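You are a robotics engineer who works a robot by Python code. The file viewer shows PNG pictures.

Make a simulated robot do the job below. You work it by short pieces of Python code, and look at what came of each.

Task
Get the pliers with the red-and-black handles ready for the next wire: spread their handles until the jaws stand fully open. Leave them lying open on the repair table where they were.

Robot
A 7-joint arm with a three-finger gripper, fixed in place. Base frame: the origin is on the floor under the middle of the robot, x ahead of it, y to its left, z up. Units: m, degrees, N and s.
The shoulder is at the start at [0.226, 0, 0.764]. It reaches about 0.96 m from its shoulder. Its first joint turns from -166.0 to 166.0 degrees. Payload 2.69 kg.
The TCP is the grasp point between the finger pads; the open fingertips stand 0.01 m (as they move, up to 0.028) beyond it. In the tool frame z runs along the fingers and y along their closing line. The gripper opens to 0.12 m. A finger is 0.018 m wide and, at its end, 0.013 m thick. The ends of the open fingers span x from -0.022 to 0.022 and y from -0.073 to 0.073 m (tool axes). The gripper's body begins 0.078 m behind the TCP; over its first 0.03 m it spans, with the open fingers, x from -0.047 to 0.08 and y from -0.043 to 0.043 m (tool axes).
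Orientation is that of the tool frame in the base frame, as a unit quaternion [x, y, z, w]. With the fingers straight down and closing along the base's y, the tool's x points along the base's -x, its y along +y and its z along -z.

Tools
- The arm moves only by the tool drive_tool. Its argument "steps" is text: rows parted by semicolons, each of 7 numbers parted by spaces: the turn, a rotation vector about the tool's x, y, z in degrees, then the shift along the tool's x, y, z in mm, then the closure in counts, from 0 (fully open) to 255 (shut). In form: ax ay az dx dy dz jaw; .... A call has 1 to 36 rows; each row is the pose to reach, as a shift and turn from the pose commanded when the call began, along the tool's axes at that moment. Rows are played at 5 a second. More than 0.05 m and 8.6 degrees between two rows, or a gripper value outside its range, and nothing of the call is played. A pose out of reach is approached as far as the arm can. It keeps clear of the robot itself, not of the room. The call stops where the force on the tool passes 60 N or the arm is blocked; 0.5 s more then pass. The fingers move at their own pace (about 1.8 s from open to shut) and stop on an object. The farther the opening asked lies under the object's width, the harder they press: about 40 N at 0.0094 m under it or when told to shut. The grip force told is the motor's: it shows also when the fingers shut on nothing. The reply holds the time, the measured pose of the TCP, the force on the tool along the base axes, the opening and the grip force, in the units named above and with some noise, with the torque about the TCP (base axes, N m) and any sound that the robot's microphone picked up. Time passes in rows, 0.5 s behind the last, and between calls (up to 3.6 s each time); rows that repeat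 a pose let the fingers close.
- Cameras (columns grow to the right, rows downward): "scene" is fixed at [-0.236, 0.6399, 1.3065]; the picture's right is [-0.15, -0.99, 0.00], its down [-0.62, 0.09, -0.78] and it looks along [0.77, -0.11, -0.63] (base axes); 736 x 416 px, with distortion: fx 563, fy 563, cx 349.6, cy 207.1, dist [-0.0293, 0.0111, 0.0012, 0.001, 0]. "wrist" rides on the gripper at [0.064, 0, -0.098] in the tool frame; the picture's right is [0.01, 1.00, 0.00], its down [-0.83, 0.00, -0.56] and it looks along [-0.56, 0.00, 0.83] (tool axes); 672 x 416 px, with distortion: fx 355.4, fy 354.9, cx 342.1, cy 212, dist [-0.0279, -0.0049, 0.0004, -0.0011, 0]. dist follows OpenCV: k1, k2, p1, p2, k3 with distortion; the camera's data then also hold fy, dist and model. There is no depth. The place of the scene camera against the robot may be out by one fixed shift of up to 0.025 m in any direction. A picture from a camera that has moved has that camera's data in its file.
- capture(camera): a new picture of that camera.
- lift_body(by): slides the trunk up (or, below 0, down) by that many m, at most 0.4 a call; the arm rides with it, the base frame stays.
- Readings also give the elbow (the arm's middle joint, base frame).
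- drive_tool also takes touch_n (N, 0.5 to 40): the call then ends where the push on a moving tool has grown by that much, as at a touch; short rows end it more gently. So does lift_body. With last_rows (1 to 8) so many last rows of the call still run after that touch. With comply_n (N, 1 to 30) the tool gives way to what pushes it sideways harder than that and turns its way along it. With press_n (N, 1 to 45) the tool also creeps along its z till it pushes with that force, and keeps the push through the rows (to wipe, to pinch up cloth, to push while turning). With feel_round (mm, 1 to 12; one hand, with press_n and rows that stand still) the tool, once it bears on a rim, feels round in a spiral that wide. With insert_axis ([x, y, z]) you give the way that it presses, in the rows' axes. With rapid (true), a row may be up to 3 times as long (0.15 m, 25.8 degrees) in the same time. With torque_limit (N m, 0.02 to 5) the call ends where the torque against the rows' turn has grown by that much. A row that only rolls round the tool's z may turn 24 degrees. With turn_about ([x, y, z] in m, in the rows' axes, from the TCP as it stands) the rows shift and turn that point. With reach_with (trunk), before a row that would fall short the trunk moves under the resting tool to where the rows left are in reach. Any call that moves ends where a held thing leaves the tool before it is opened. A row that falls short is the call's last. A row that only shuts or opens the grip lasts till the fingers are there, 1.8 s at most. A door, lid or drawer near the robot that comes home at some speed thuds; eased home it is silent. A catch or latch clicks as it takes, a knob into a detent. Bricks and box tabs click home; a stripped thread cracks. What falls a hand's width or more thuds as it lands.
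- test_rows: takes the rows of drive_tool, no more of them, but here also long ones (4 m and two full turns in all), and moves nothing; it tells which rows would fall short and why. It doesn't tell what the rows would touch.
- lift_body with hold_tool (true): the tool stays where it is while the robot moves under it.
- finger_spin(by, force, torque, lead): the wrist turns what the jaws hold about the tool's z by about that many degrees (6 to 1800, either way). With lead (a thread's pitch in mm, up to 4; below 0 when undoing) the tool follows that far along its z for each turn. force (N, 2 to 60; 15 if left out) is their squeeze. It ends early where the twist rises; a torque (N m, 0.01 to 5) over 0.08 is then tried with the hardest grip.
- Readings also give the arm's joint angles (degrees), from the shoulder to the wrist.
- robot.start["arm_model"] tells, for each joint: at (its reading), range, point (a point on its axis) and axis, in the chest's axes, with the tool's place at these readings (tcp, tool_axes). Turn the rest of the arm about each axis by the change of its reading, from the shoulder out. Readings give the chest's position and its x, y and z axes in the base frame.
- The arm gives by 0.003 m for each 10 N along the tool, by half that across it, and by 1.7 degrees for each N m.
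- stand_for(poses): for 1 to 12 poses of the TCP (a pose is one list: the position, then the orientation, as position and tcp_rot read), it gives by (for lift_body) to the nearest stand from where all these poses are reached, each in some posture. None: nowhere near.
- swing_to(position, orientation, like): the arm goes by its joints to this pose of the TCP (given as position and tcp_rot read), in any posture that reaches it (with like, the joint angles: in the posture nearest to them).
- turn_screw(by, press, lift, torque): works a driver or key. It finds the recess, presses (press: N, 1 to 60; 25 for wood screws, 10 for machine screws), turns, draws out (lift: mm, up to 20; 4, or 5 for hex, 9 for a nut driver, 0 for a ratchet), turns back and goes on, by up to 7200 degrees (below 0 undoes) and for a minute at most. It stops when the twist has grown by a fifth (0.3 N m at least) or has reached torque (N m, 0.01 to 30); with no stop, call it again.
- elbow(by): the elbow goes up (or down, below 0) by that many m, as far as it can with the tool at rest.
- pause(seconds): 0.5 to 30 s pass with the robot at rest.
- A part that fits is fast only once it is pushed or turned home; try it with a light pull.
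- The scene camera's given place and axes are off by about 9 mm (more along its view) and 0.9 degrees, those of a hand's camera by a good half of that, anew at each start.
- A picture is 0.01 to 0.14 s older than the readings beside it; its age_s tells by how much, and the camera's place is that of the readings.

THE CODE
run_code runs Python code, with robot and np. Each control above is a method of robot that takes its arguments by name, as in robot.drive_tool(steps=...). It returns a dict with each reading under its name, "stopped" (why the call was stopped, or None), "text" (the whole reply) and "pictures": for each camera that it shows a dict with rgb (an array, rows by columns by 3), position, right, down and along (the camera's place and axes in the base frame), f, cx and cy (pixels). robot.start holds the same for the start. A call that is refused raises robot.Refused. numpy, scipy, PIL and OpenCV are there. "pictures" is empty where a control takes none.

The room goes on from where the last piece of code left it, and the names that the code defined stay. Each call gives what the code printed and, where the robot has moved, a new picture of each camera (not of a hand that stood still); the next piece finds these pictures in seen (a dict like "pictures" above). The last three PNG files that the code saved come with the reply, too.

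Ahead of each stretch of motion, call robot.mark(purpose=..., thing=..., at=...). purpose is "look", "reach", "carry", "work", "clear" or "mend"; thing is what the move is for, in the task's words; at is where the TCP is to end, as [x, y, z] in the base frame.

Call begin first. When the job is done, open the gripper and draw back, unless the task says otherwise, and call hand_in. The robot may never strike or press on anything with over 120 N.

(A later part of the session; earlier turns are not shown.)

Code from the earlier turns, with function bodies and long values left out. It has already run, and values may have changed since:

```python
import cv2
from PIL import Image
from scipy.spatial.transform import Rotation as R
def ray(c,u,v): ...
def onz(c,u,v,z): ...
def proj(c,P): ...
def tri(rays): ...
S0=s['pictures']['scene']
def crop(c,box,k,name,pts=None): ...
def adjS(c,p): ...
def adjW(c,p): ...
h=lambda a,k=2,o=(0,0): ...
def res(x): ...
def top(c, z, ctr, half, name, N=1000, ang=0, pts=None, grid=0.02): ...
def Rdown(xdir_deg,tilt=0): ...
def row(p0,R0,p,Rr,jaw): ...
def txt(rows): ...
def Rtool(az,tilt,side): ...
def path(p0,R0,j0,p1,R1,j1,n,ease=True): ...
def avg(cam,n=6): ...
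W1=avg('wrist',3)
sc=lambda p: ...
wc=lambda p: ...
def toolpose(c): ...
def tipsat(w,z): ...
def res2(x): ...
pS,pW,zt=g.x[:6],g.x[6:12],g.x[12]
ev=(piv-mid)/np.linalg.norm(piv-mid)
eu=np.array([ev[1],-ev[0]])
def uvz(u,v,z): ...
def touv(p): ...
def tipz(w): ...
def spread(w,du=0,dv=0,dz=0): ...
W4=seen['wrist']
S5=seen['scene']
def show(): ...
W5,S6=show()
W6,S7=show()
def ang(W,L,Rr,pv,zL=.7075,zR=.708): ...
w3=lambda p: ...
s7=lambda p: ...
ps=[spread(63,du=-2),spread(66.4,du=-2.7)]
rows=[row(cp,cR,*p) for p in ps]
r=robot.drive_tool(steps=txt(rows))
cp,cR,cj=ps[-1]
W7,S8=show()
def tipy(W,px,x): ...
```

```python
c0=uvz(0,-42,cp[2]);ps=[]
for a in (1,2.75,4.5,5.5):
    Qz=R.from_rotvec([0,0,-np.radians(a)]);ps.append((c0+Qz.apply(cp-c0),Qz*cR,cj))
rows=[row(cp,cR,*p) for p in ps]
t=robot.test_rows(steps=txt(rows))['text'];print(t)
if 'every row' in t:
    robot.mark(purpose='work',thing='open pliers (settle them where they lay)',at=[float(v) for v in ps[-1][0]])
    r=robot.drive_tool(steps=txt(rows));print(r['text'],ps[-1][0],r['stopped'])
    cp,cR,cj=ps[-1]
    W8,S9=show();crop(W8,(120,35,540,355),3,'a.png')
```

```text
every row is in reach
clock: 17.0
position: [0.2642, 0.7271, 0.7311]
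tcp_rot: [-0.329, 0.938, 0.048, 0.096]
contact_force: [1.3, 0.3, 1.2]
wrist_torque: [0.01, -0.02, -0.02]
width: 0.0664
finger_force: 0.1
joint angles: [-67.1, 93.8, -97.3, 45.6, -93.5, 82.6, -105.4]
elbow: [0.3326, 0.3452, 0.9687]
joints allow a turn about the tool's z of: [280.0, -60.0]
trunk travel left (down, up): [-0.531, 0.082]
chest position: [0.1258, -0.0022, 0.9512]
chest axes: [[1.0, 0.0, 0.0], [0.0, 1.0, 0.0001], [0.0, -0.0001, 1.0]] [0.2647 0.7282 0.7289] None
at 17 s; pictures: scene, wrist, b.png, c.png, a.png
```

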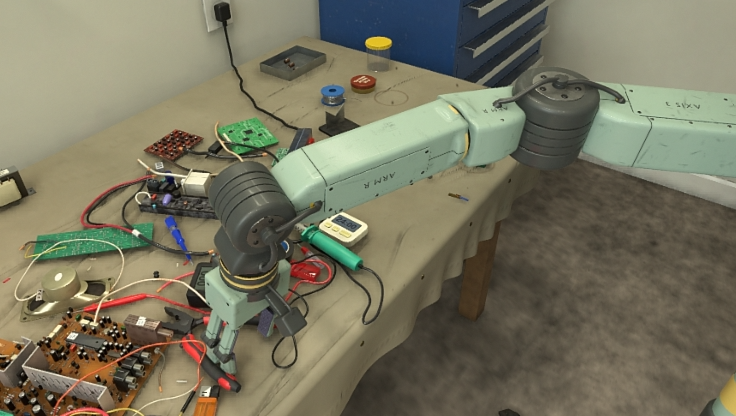

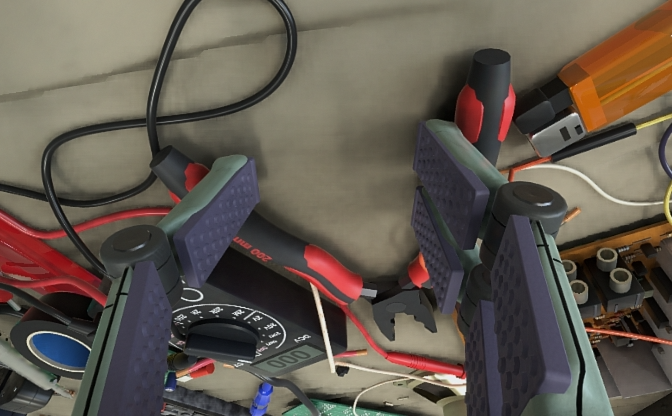

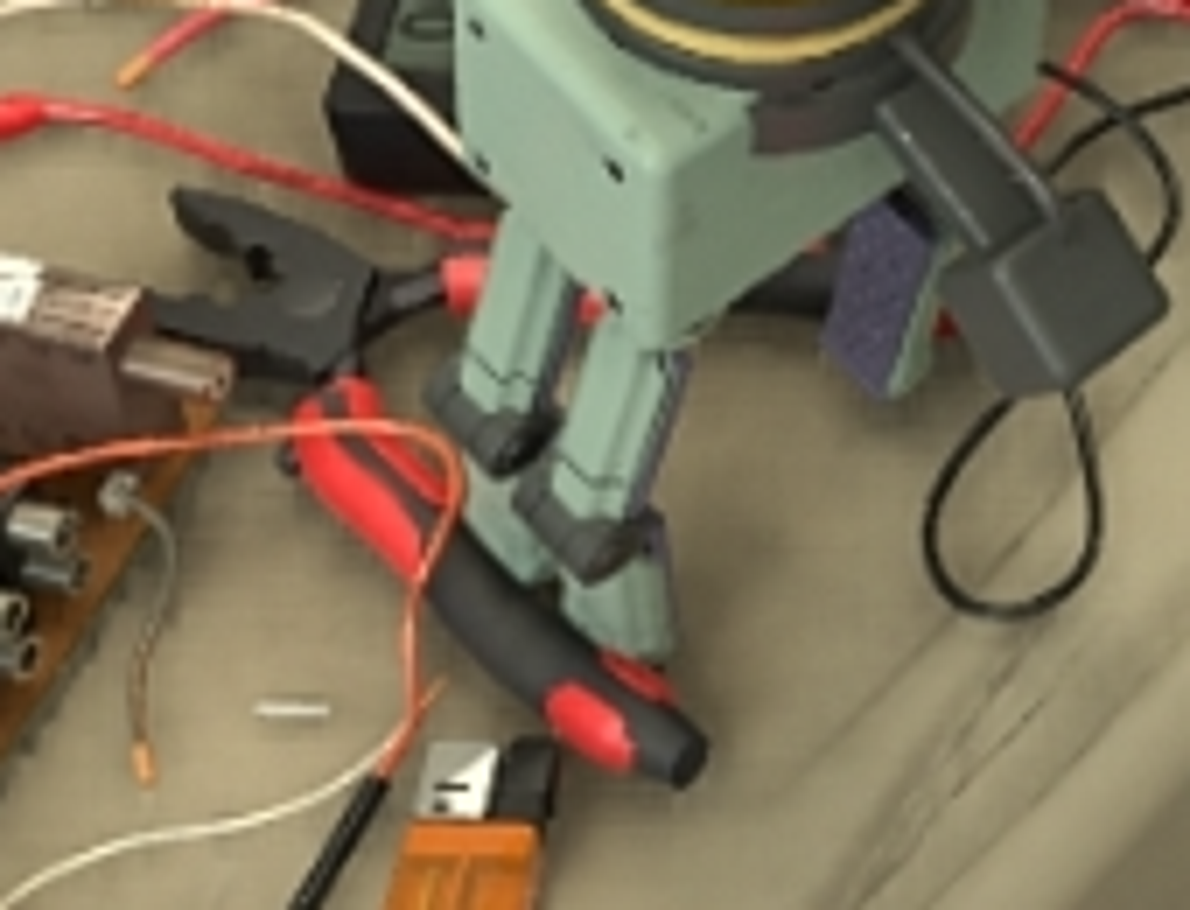

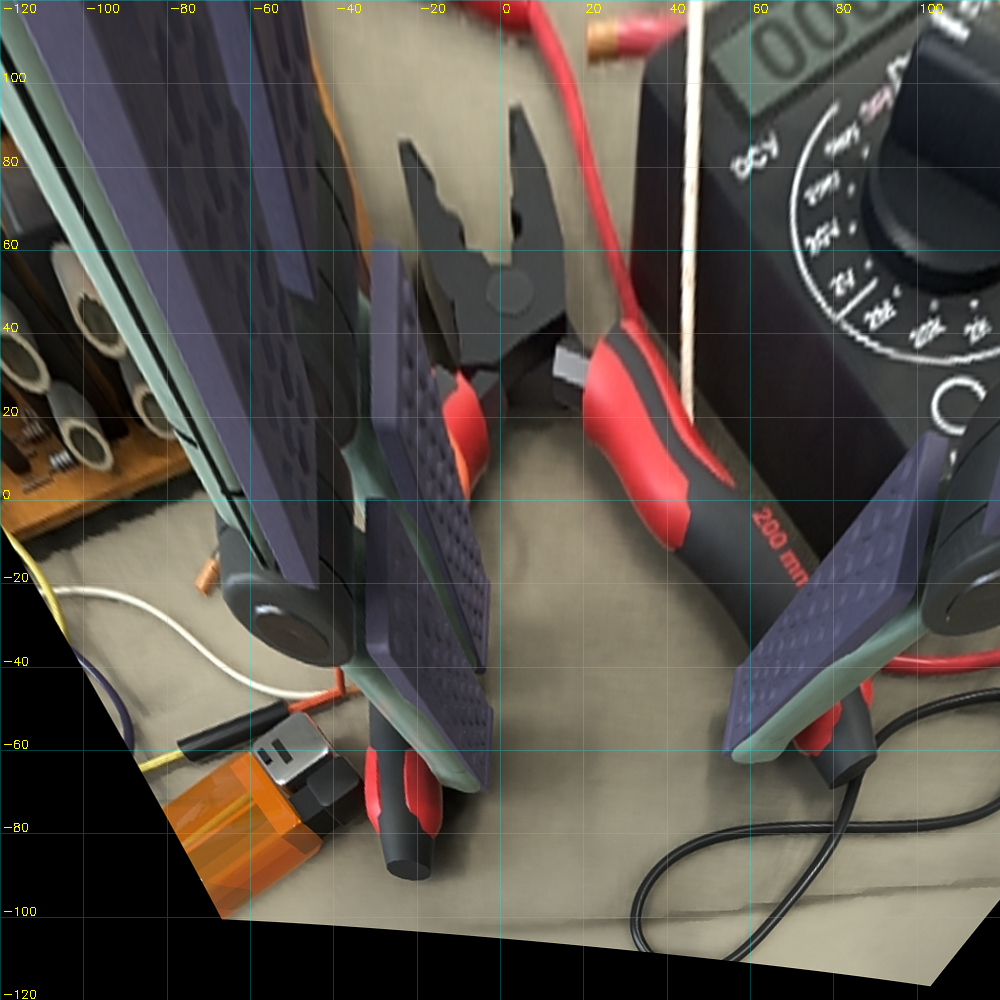

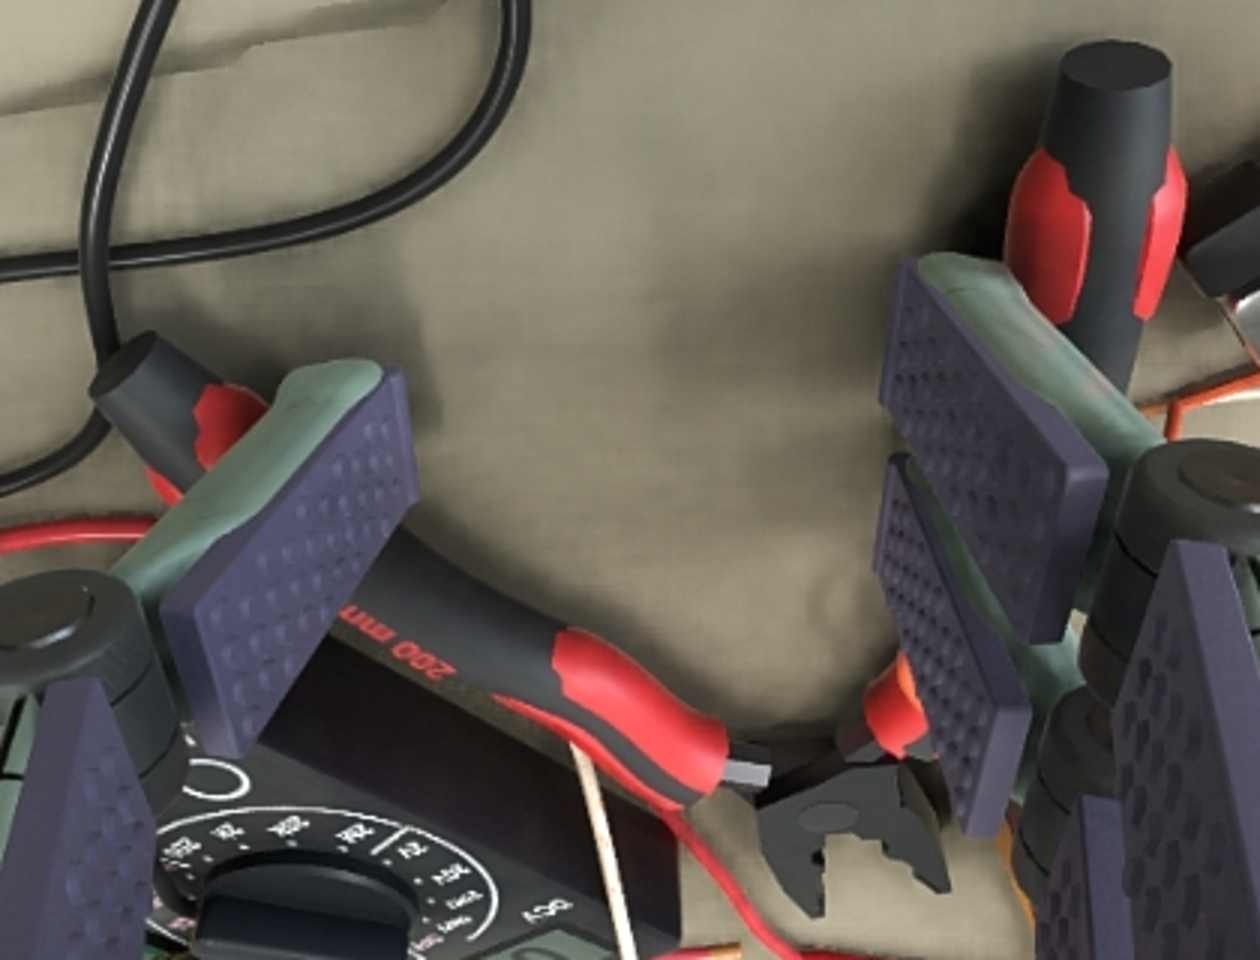

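```python
ang(W8,w3((1115,65)),w3((124,363)),w3((828,817)))
zc=cR.as_matrix()[:,2];J=lambda w:255*(1-w/120)
up=np.array([0,0,1.]);back=np.r_[-ev,0];left=np.r_[-eu,0]
seq=[(.001,0,58),(.002,0,50),(.004,0,45),(.012,.002,45),(.03,.006,45),(.055,.012,45),(.085,.02,58),(.11,.028,72),(.13,.035,86),(.145,.041,100),(.155,.045,112),(.16,.047,120)]
ps=[(cp+up*a+back*b+left*.001,cR,J(w)) for a,b,w in seq]
rows=[row(cp,cR,*p) for p in ps]
t=robot.test_rows(steps=txt(rows))['text'];print(t)
if 'every row' in t:
    robot.mark(purpose='clear',thing='pliers with the red-and-black handles',at=[float(v) for v in ps[-1][0]])
    r=robot.drive_tool(steps=txt(rows));print(r['text'],ps[-1][0],r['stopped'])
    cp,cR,cj=ps[-1]
    W9,S10=show();crop(W9,(200,10,480,270),4,'a.png')
```

```text
L [ -22.1 -128.6    9.8] R [  84.2 -105.3   10.3] piv [ 3.1 -0.1 15.7] angles -11.1 37.6 sep 48.7 dist 108.9
every row is in reach
clock: 20.1
position: [0.2306, 0.6941, 0.8906]
tcp_rot: [-0.33, 0.938, 0.049, 0.096]
contact_force: [0.1, 0.1, -0.9]
wrist_torque: [0.0, 0.0, -0.03]
width: 0.1201
finger_force: 0.0
joint angles: [-66.0, 106.7, -91.7, 51.4, -87.5, 95.0, -101.8]
elbow: [0.3345, 0.3278, 1.0551]
joints allow a turn about the tool's z of: [270.0, -70.0]
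trunk travel left (down, up): [-0.531, 0.082]
chest position: [0.1258, -0.0021, 0.9511]
chest axes: [[1.0, 0.0, 0.0], [0.0, 1.0, 0.0], [0.0, 0.0, 1.0]] [0.2304 0.696  0.8889] None
at 20 s; pictures: scene, wrist, b.png, c.png, a.png
```

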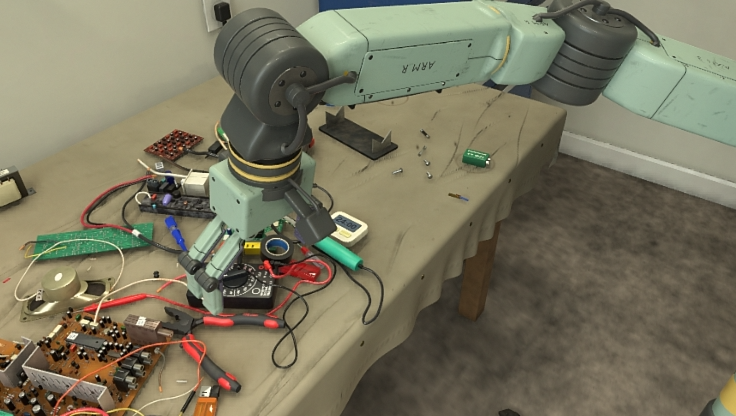

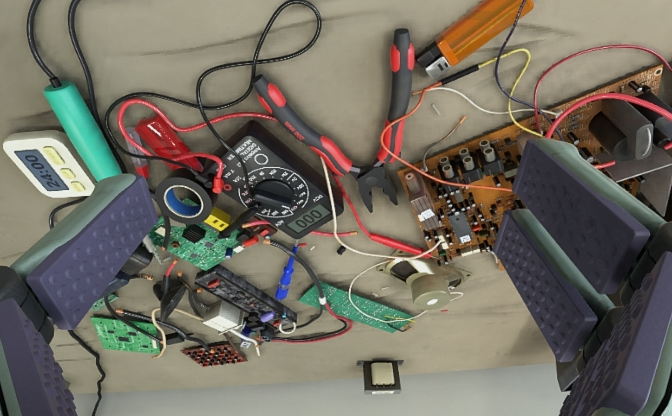

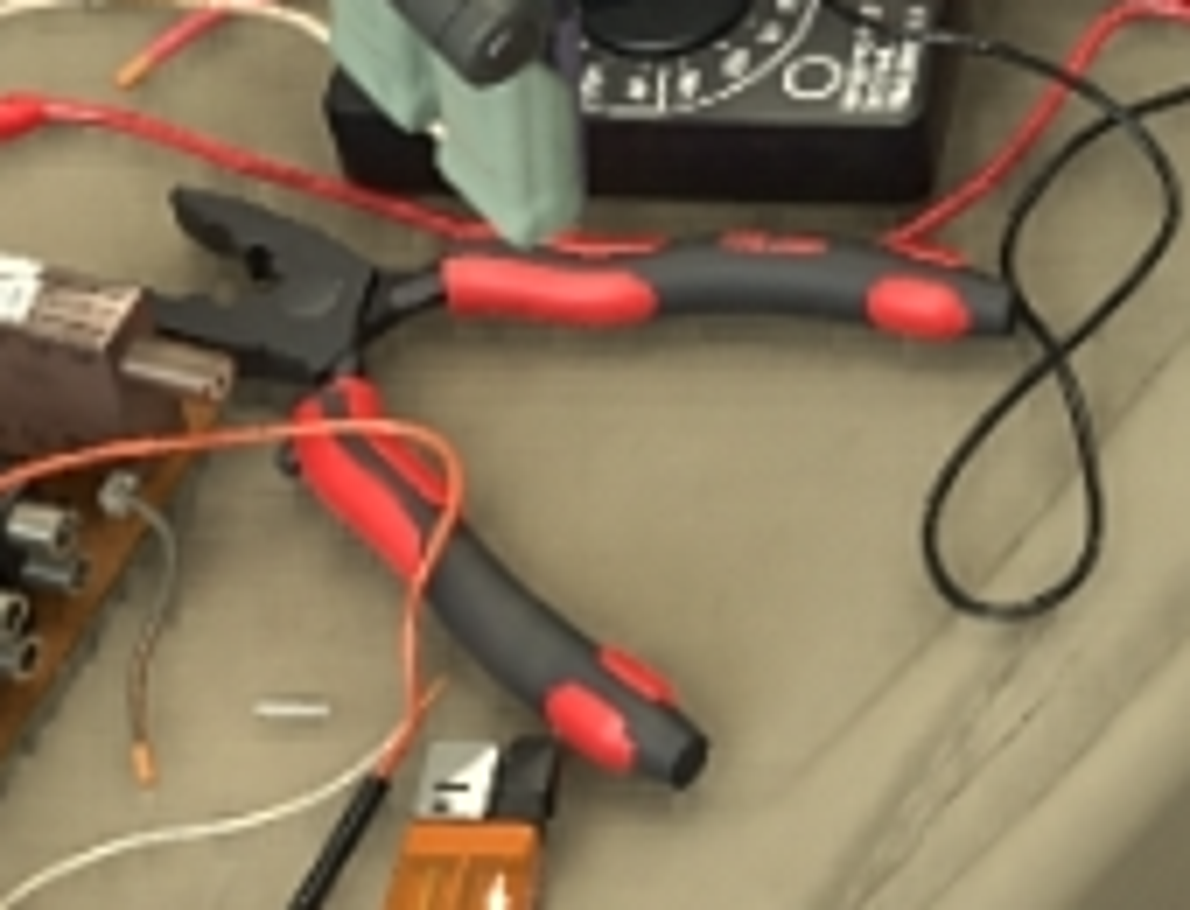

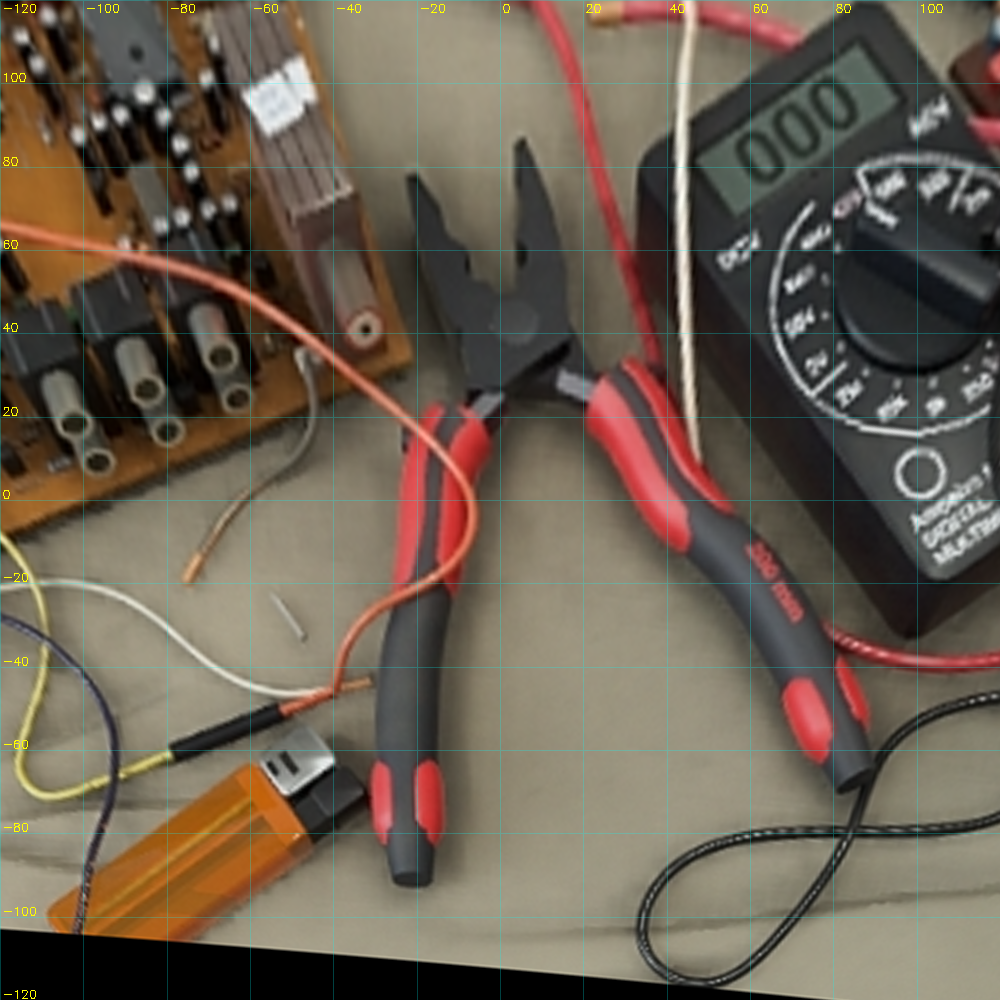

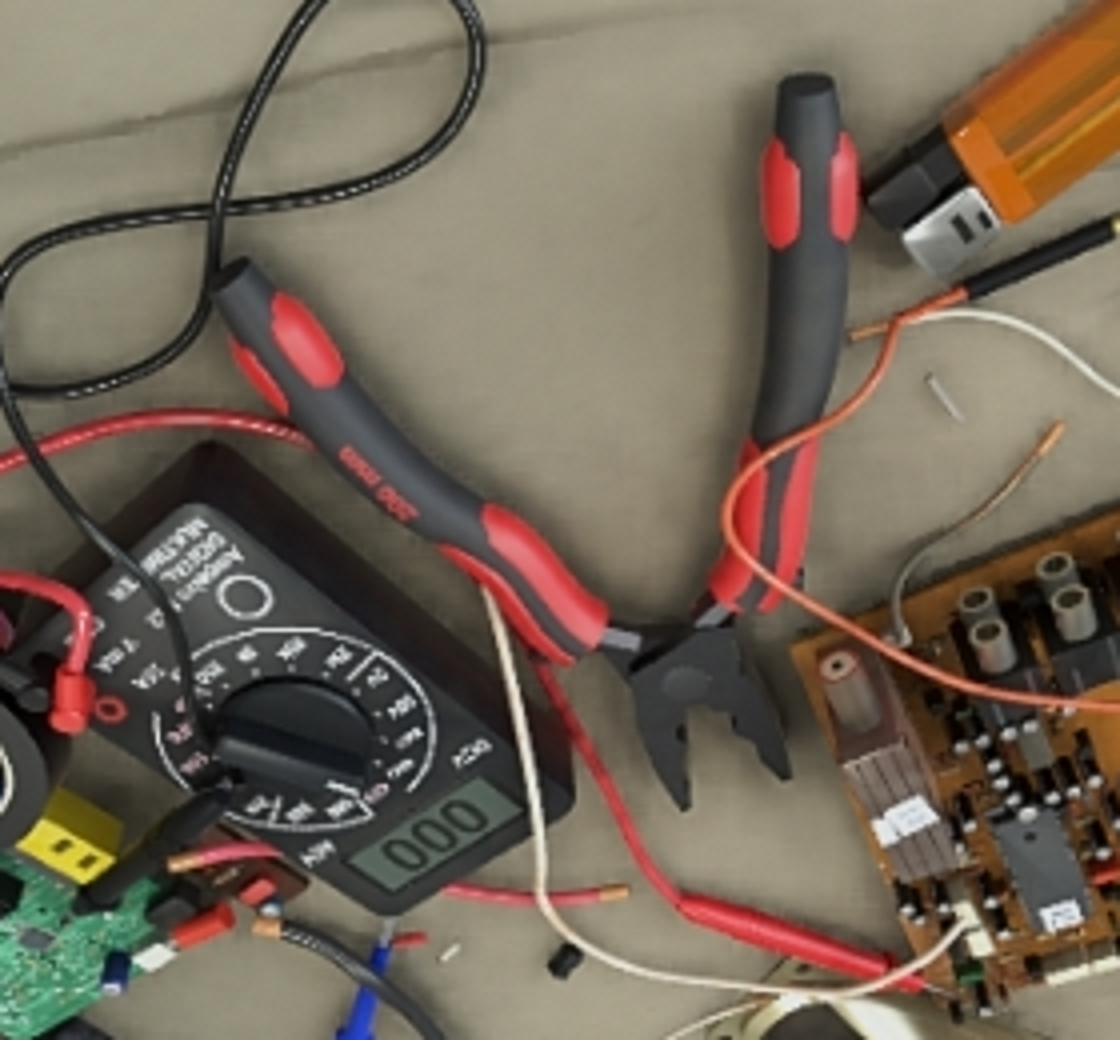

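```python
w4=lambda p:h(p,4,(200,10))
ang(W9,w4((806,84)),w4((229,277)),w4((688,685)))
a=cv2.GaussianBlur(S0['rgb'].astype('f4'),(3,3),0);b=cv2.GaussianBlur(S10['rgb'].astype('f4'),(3,3),0)
Image.fromarray(np.clip(np.abs(a-b)*3,0,255).astype('u1')).resize((1472,832)).save('a.png')
```

```text
L [ -21.2 -131.     9.8] R [  85.3 -106.9   10.3] piv [ 3.2 -1.4 15.7] angles -10.7 37.9 sep 48.6 dist 109.2
at 20 s; pictures: a.png
```

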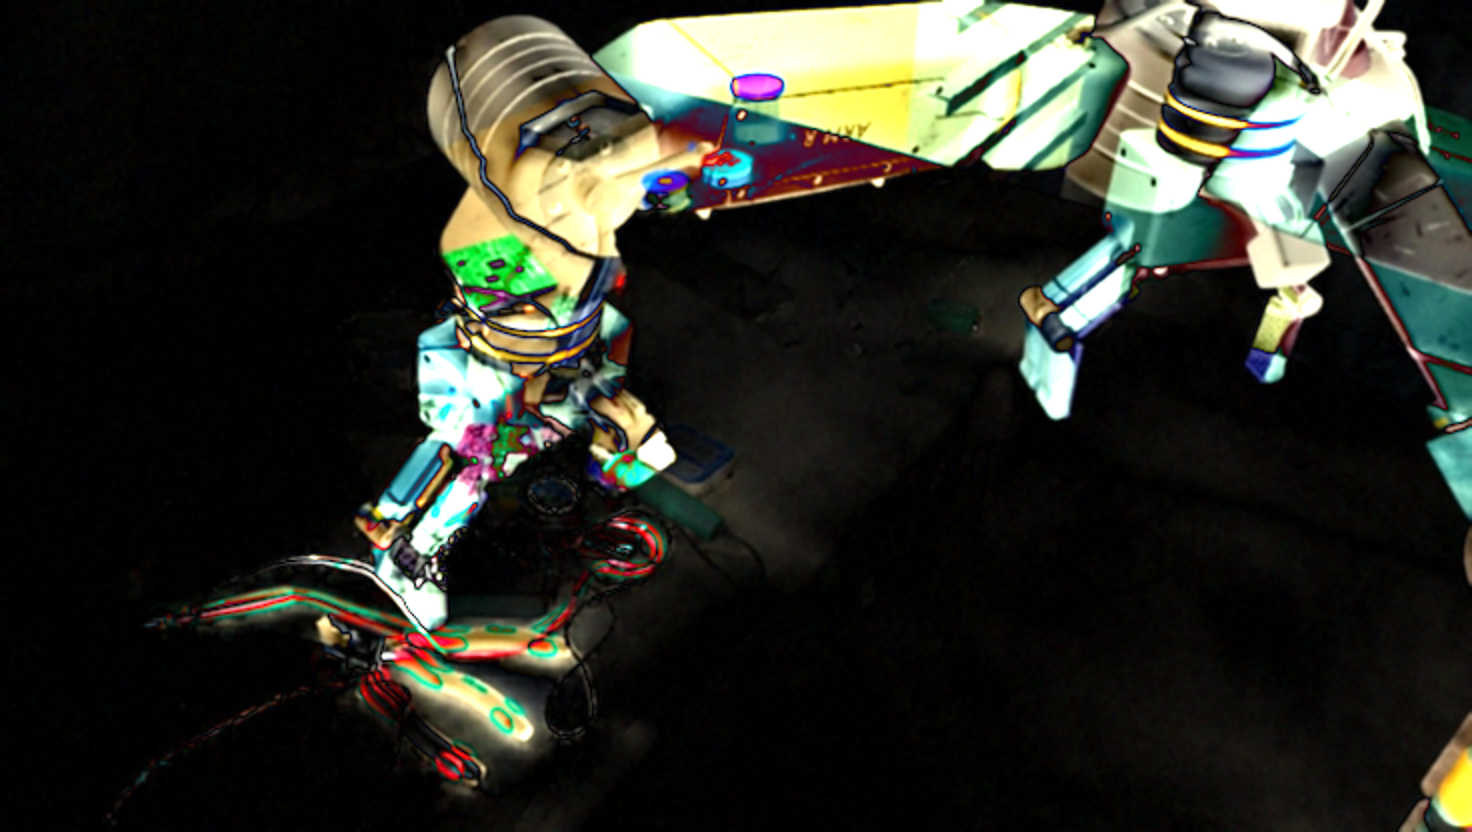

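Request:
hand_in()

```text
Handed in.
```

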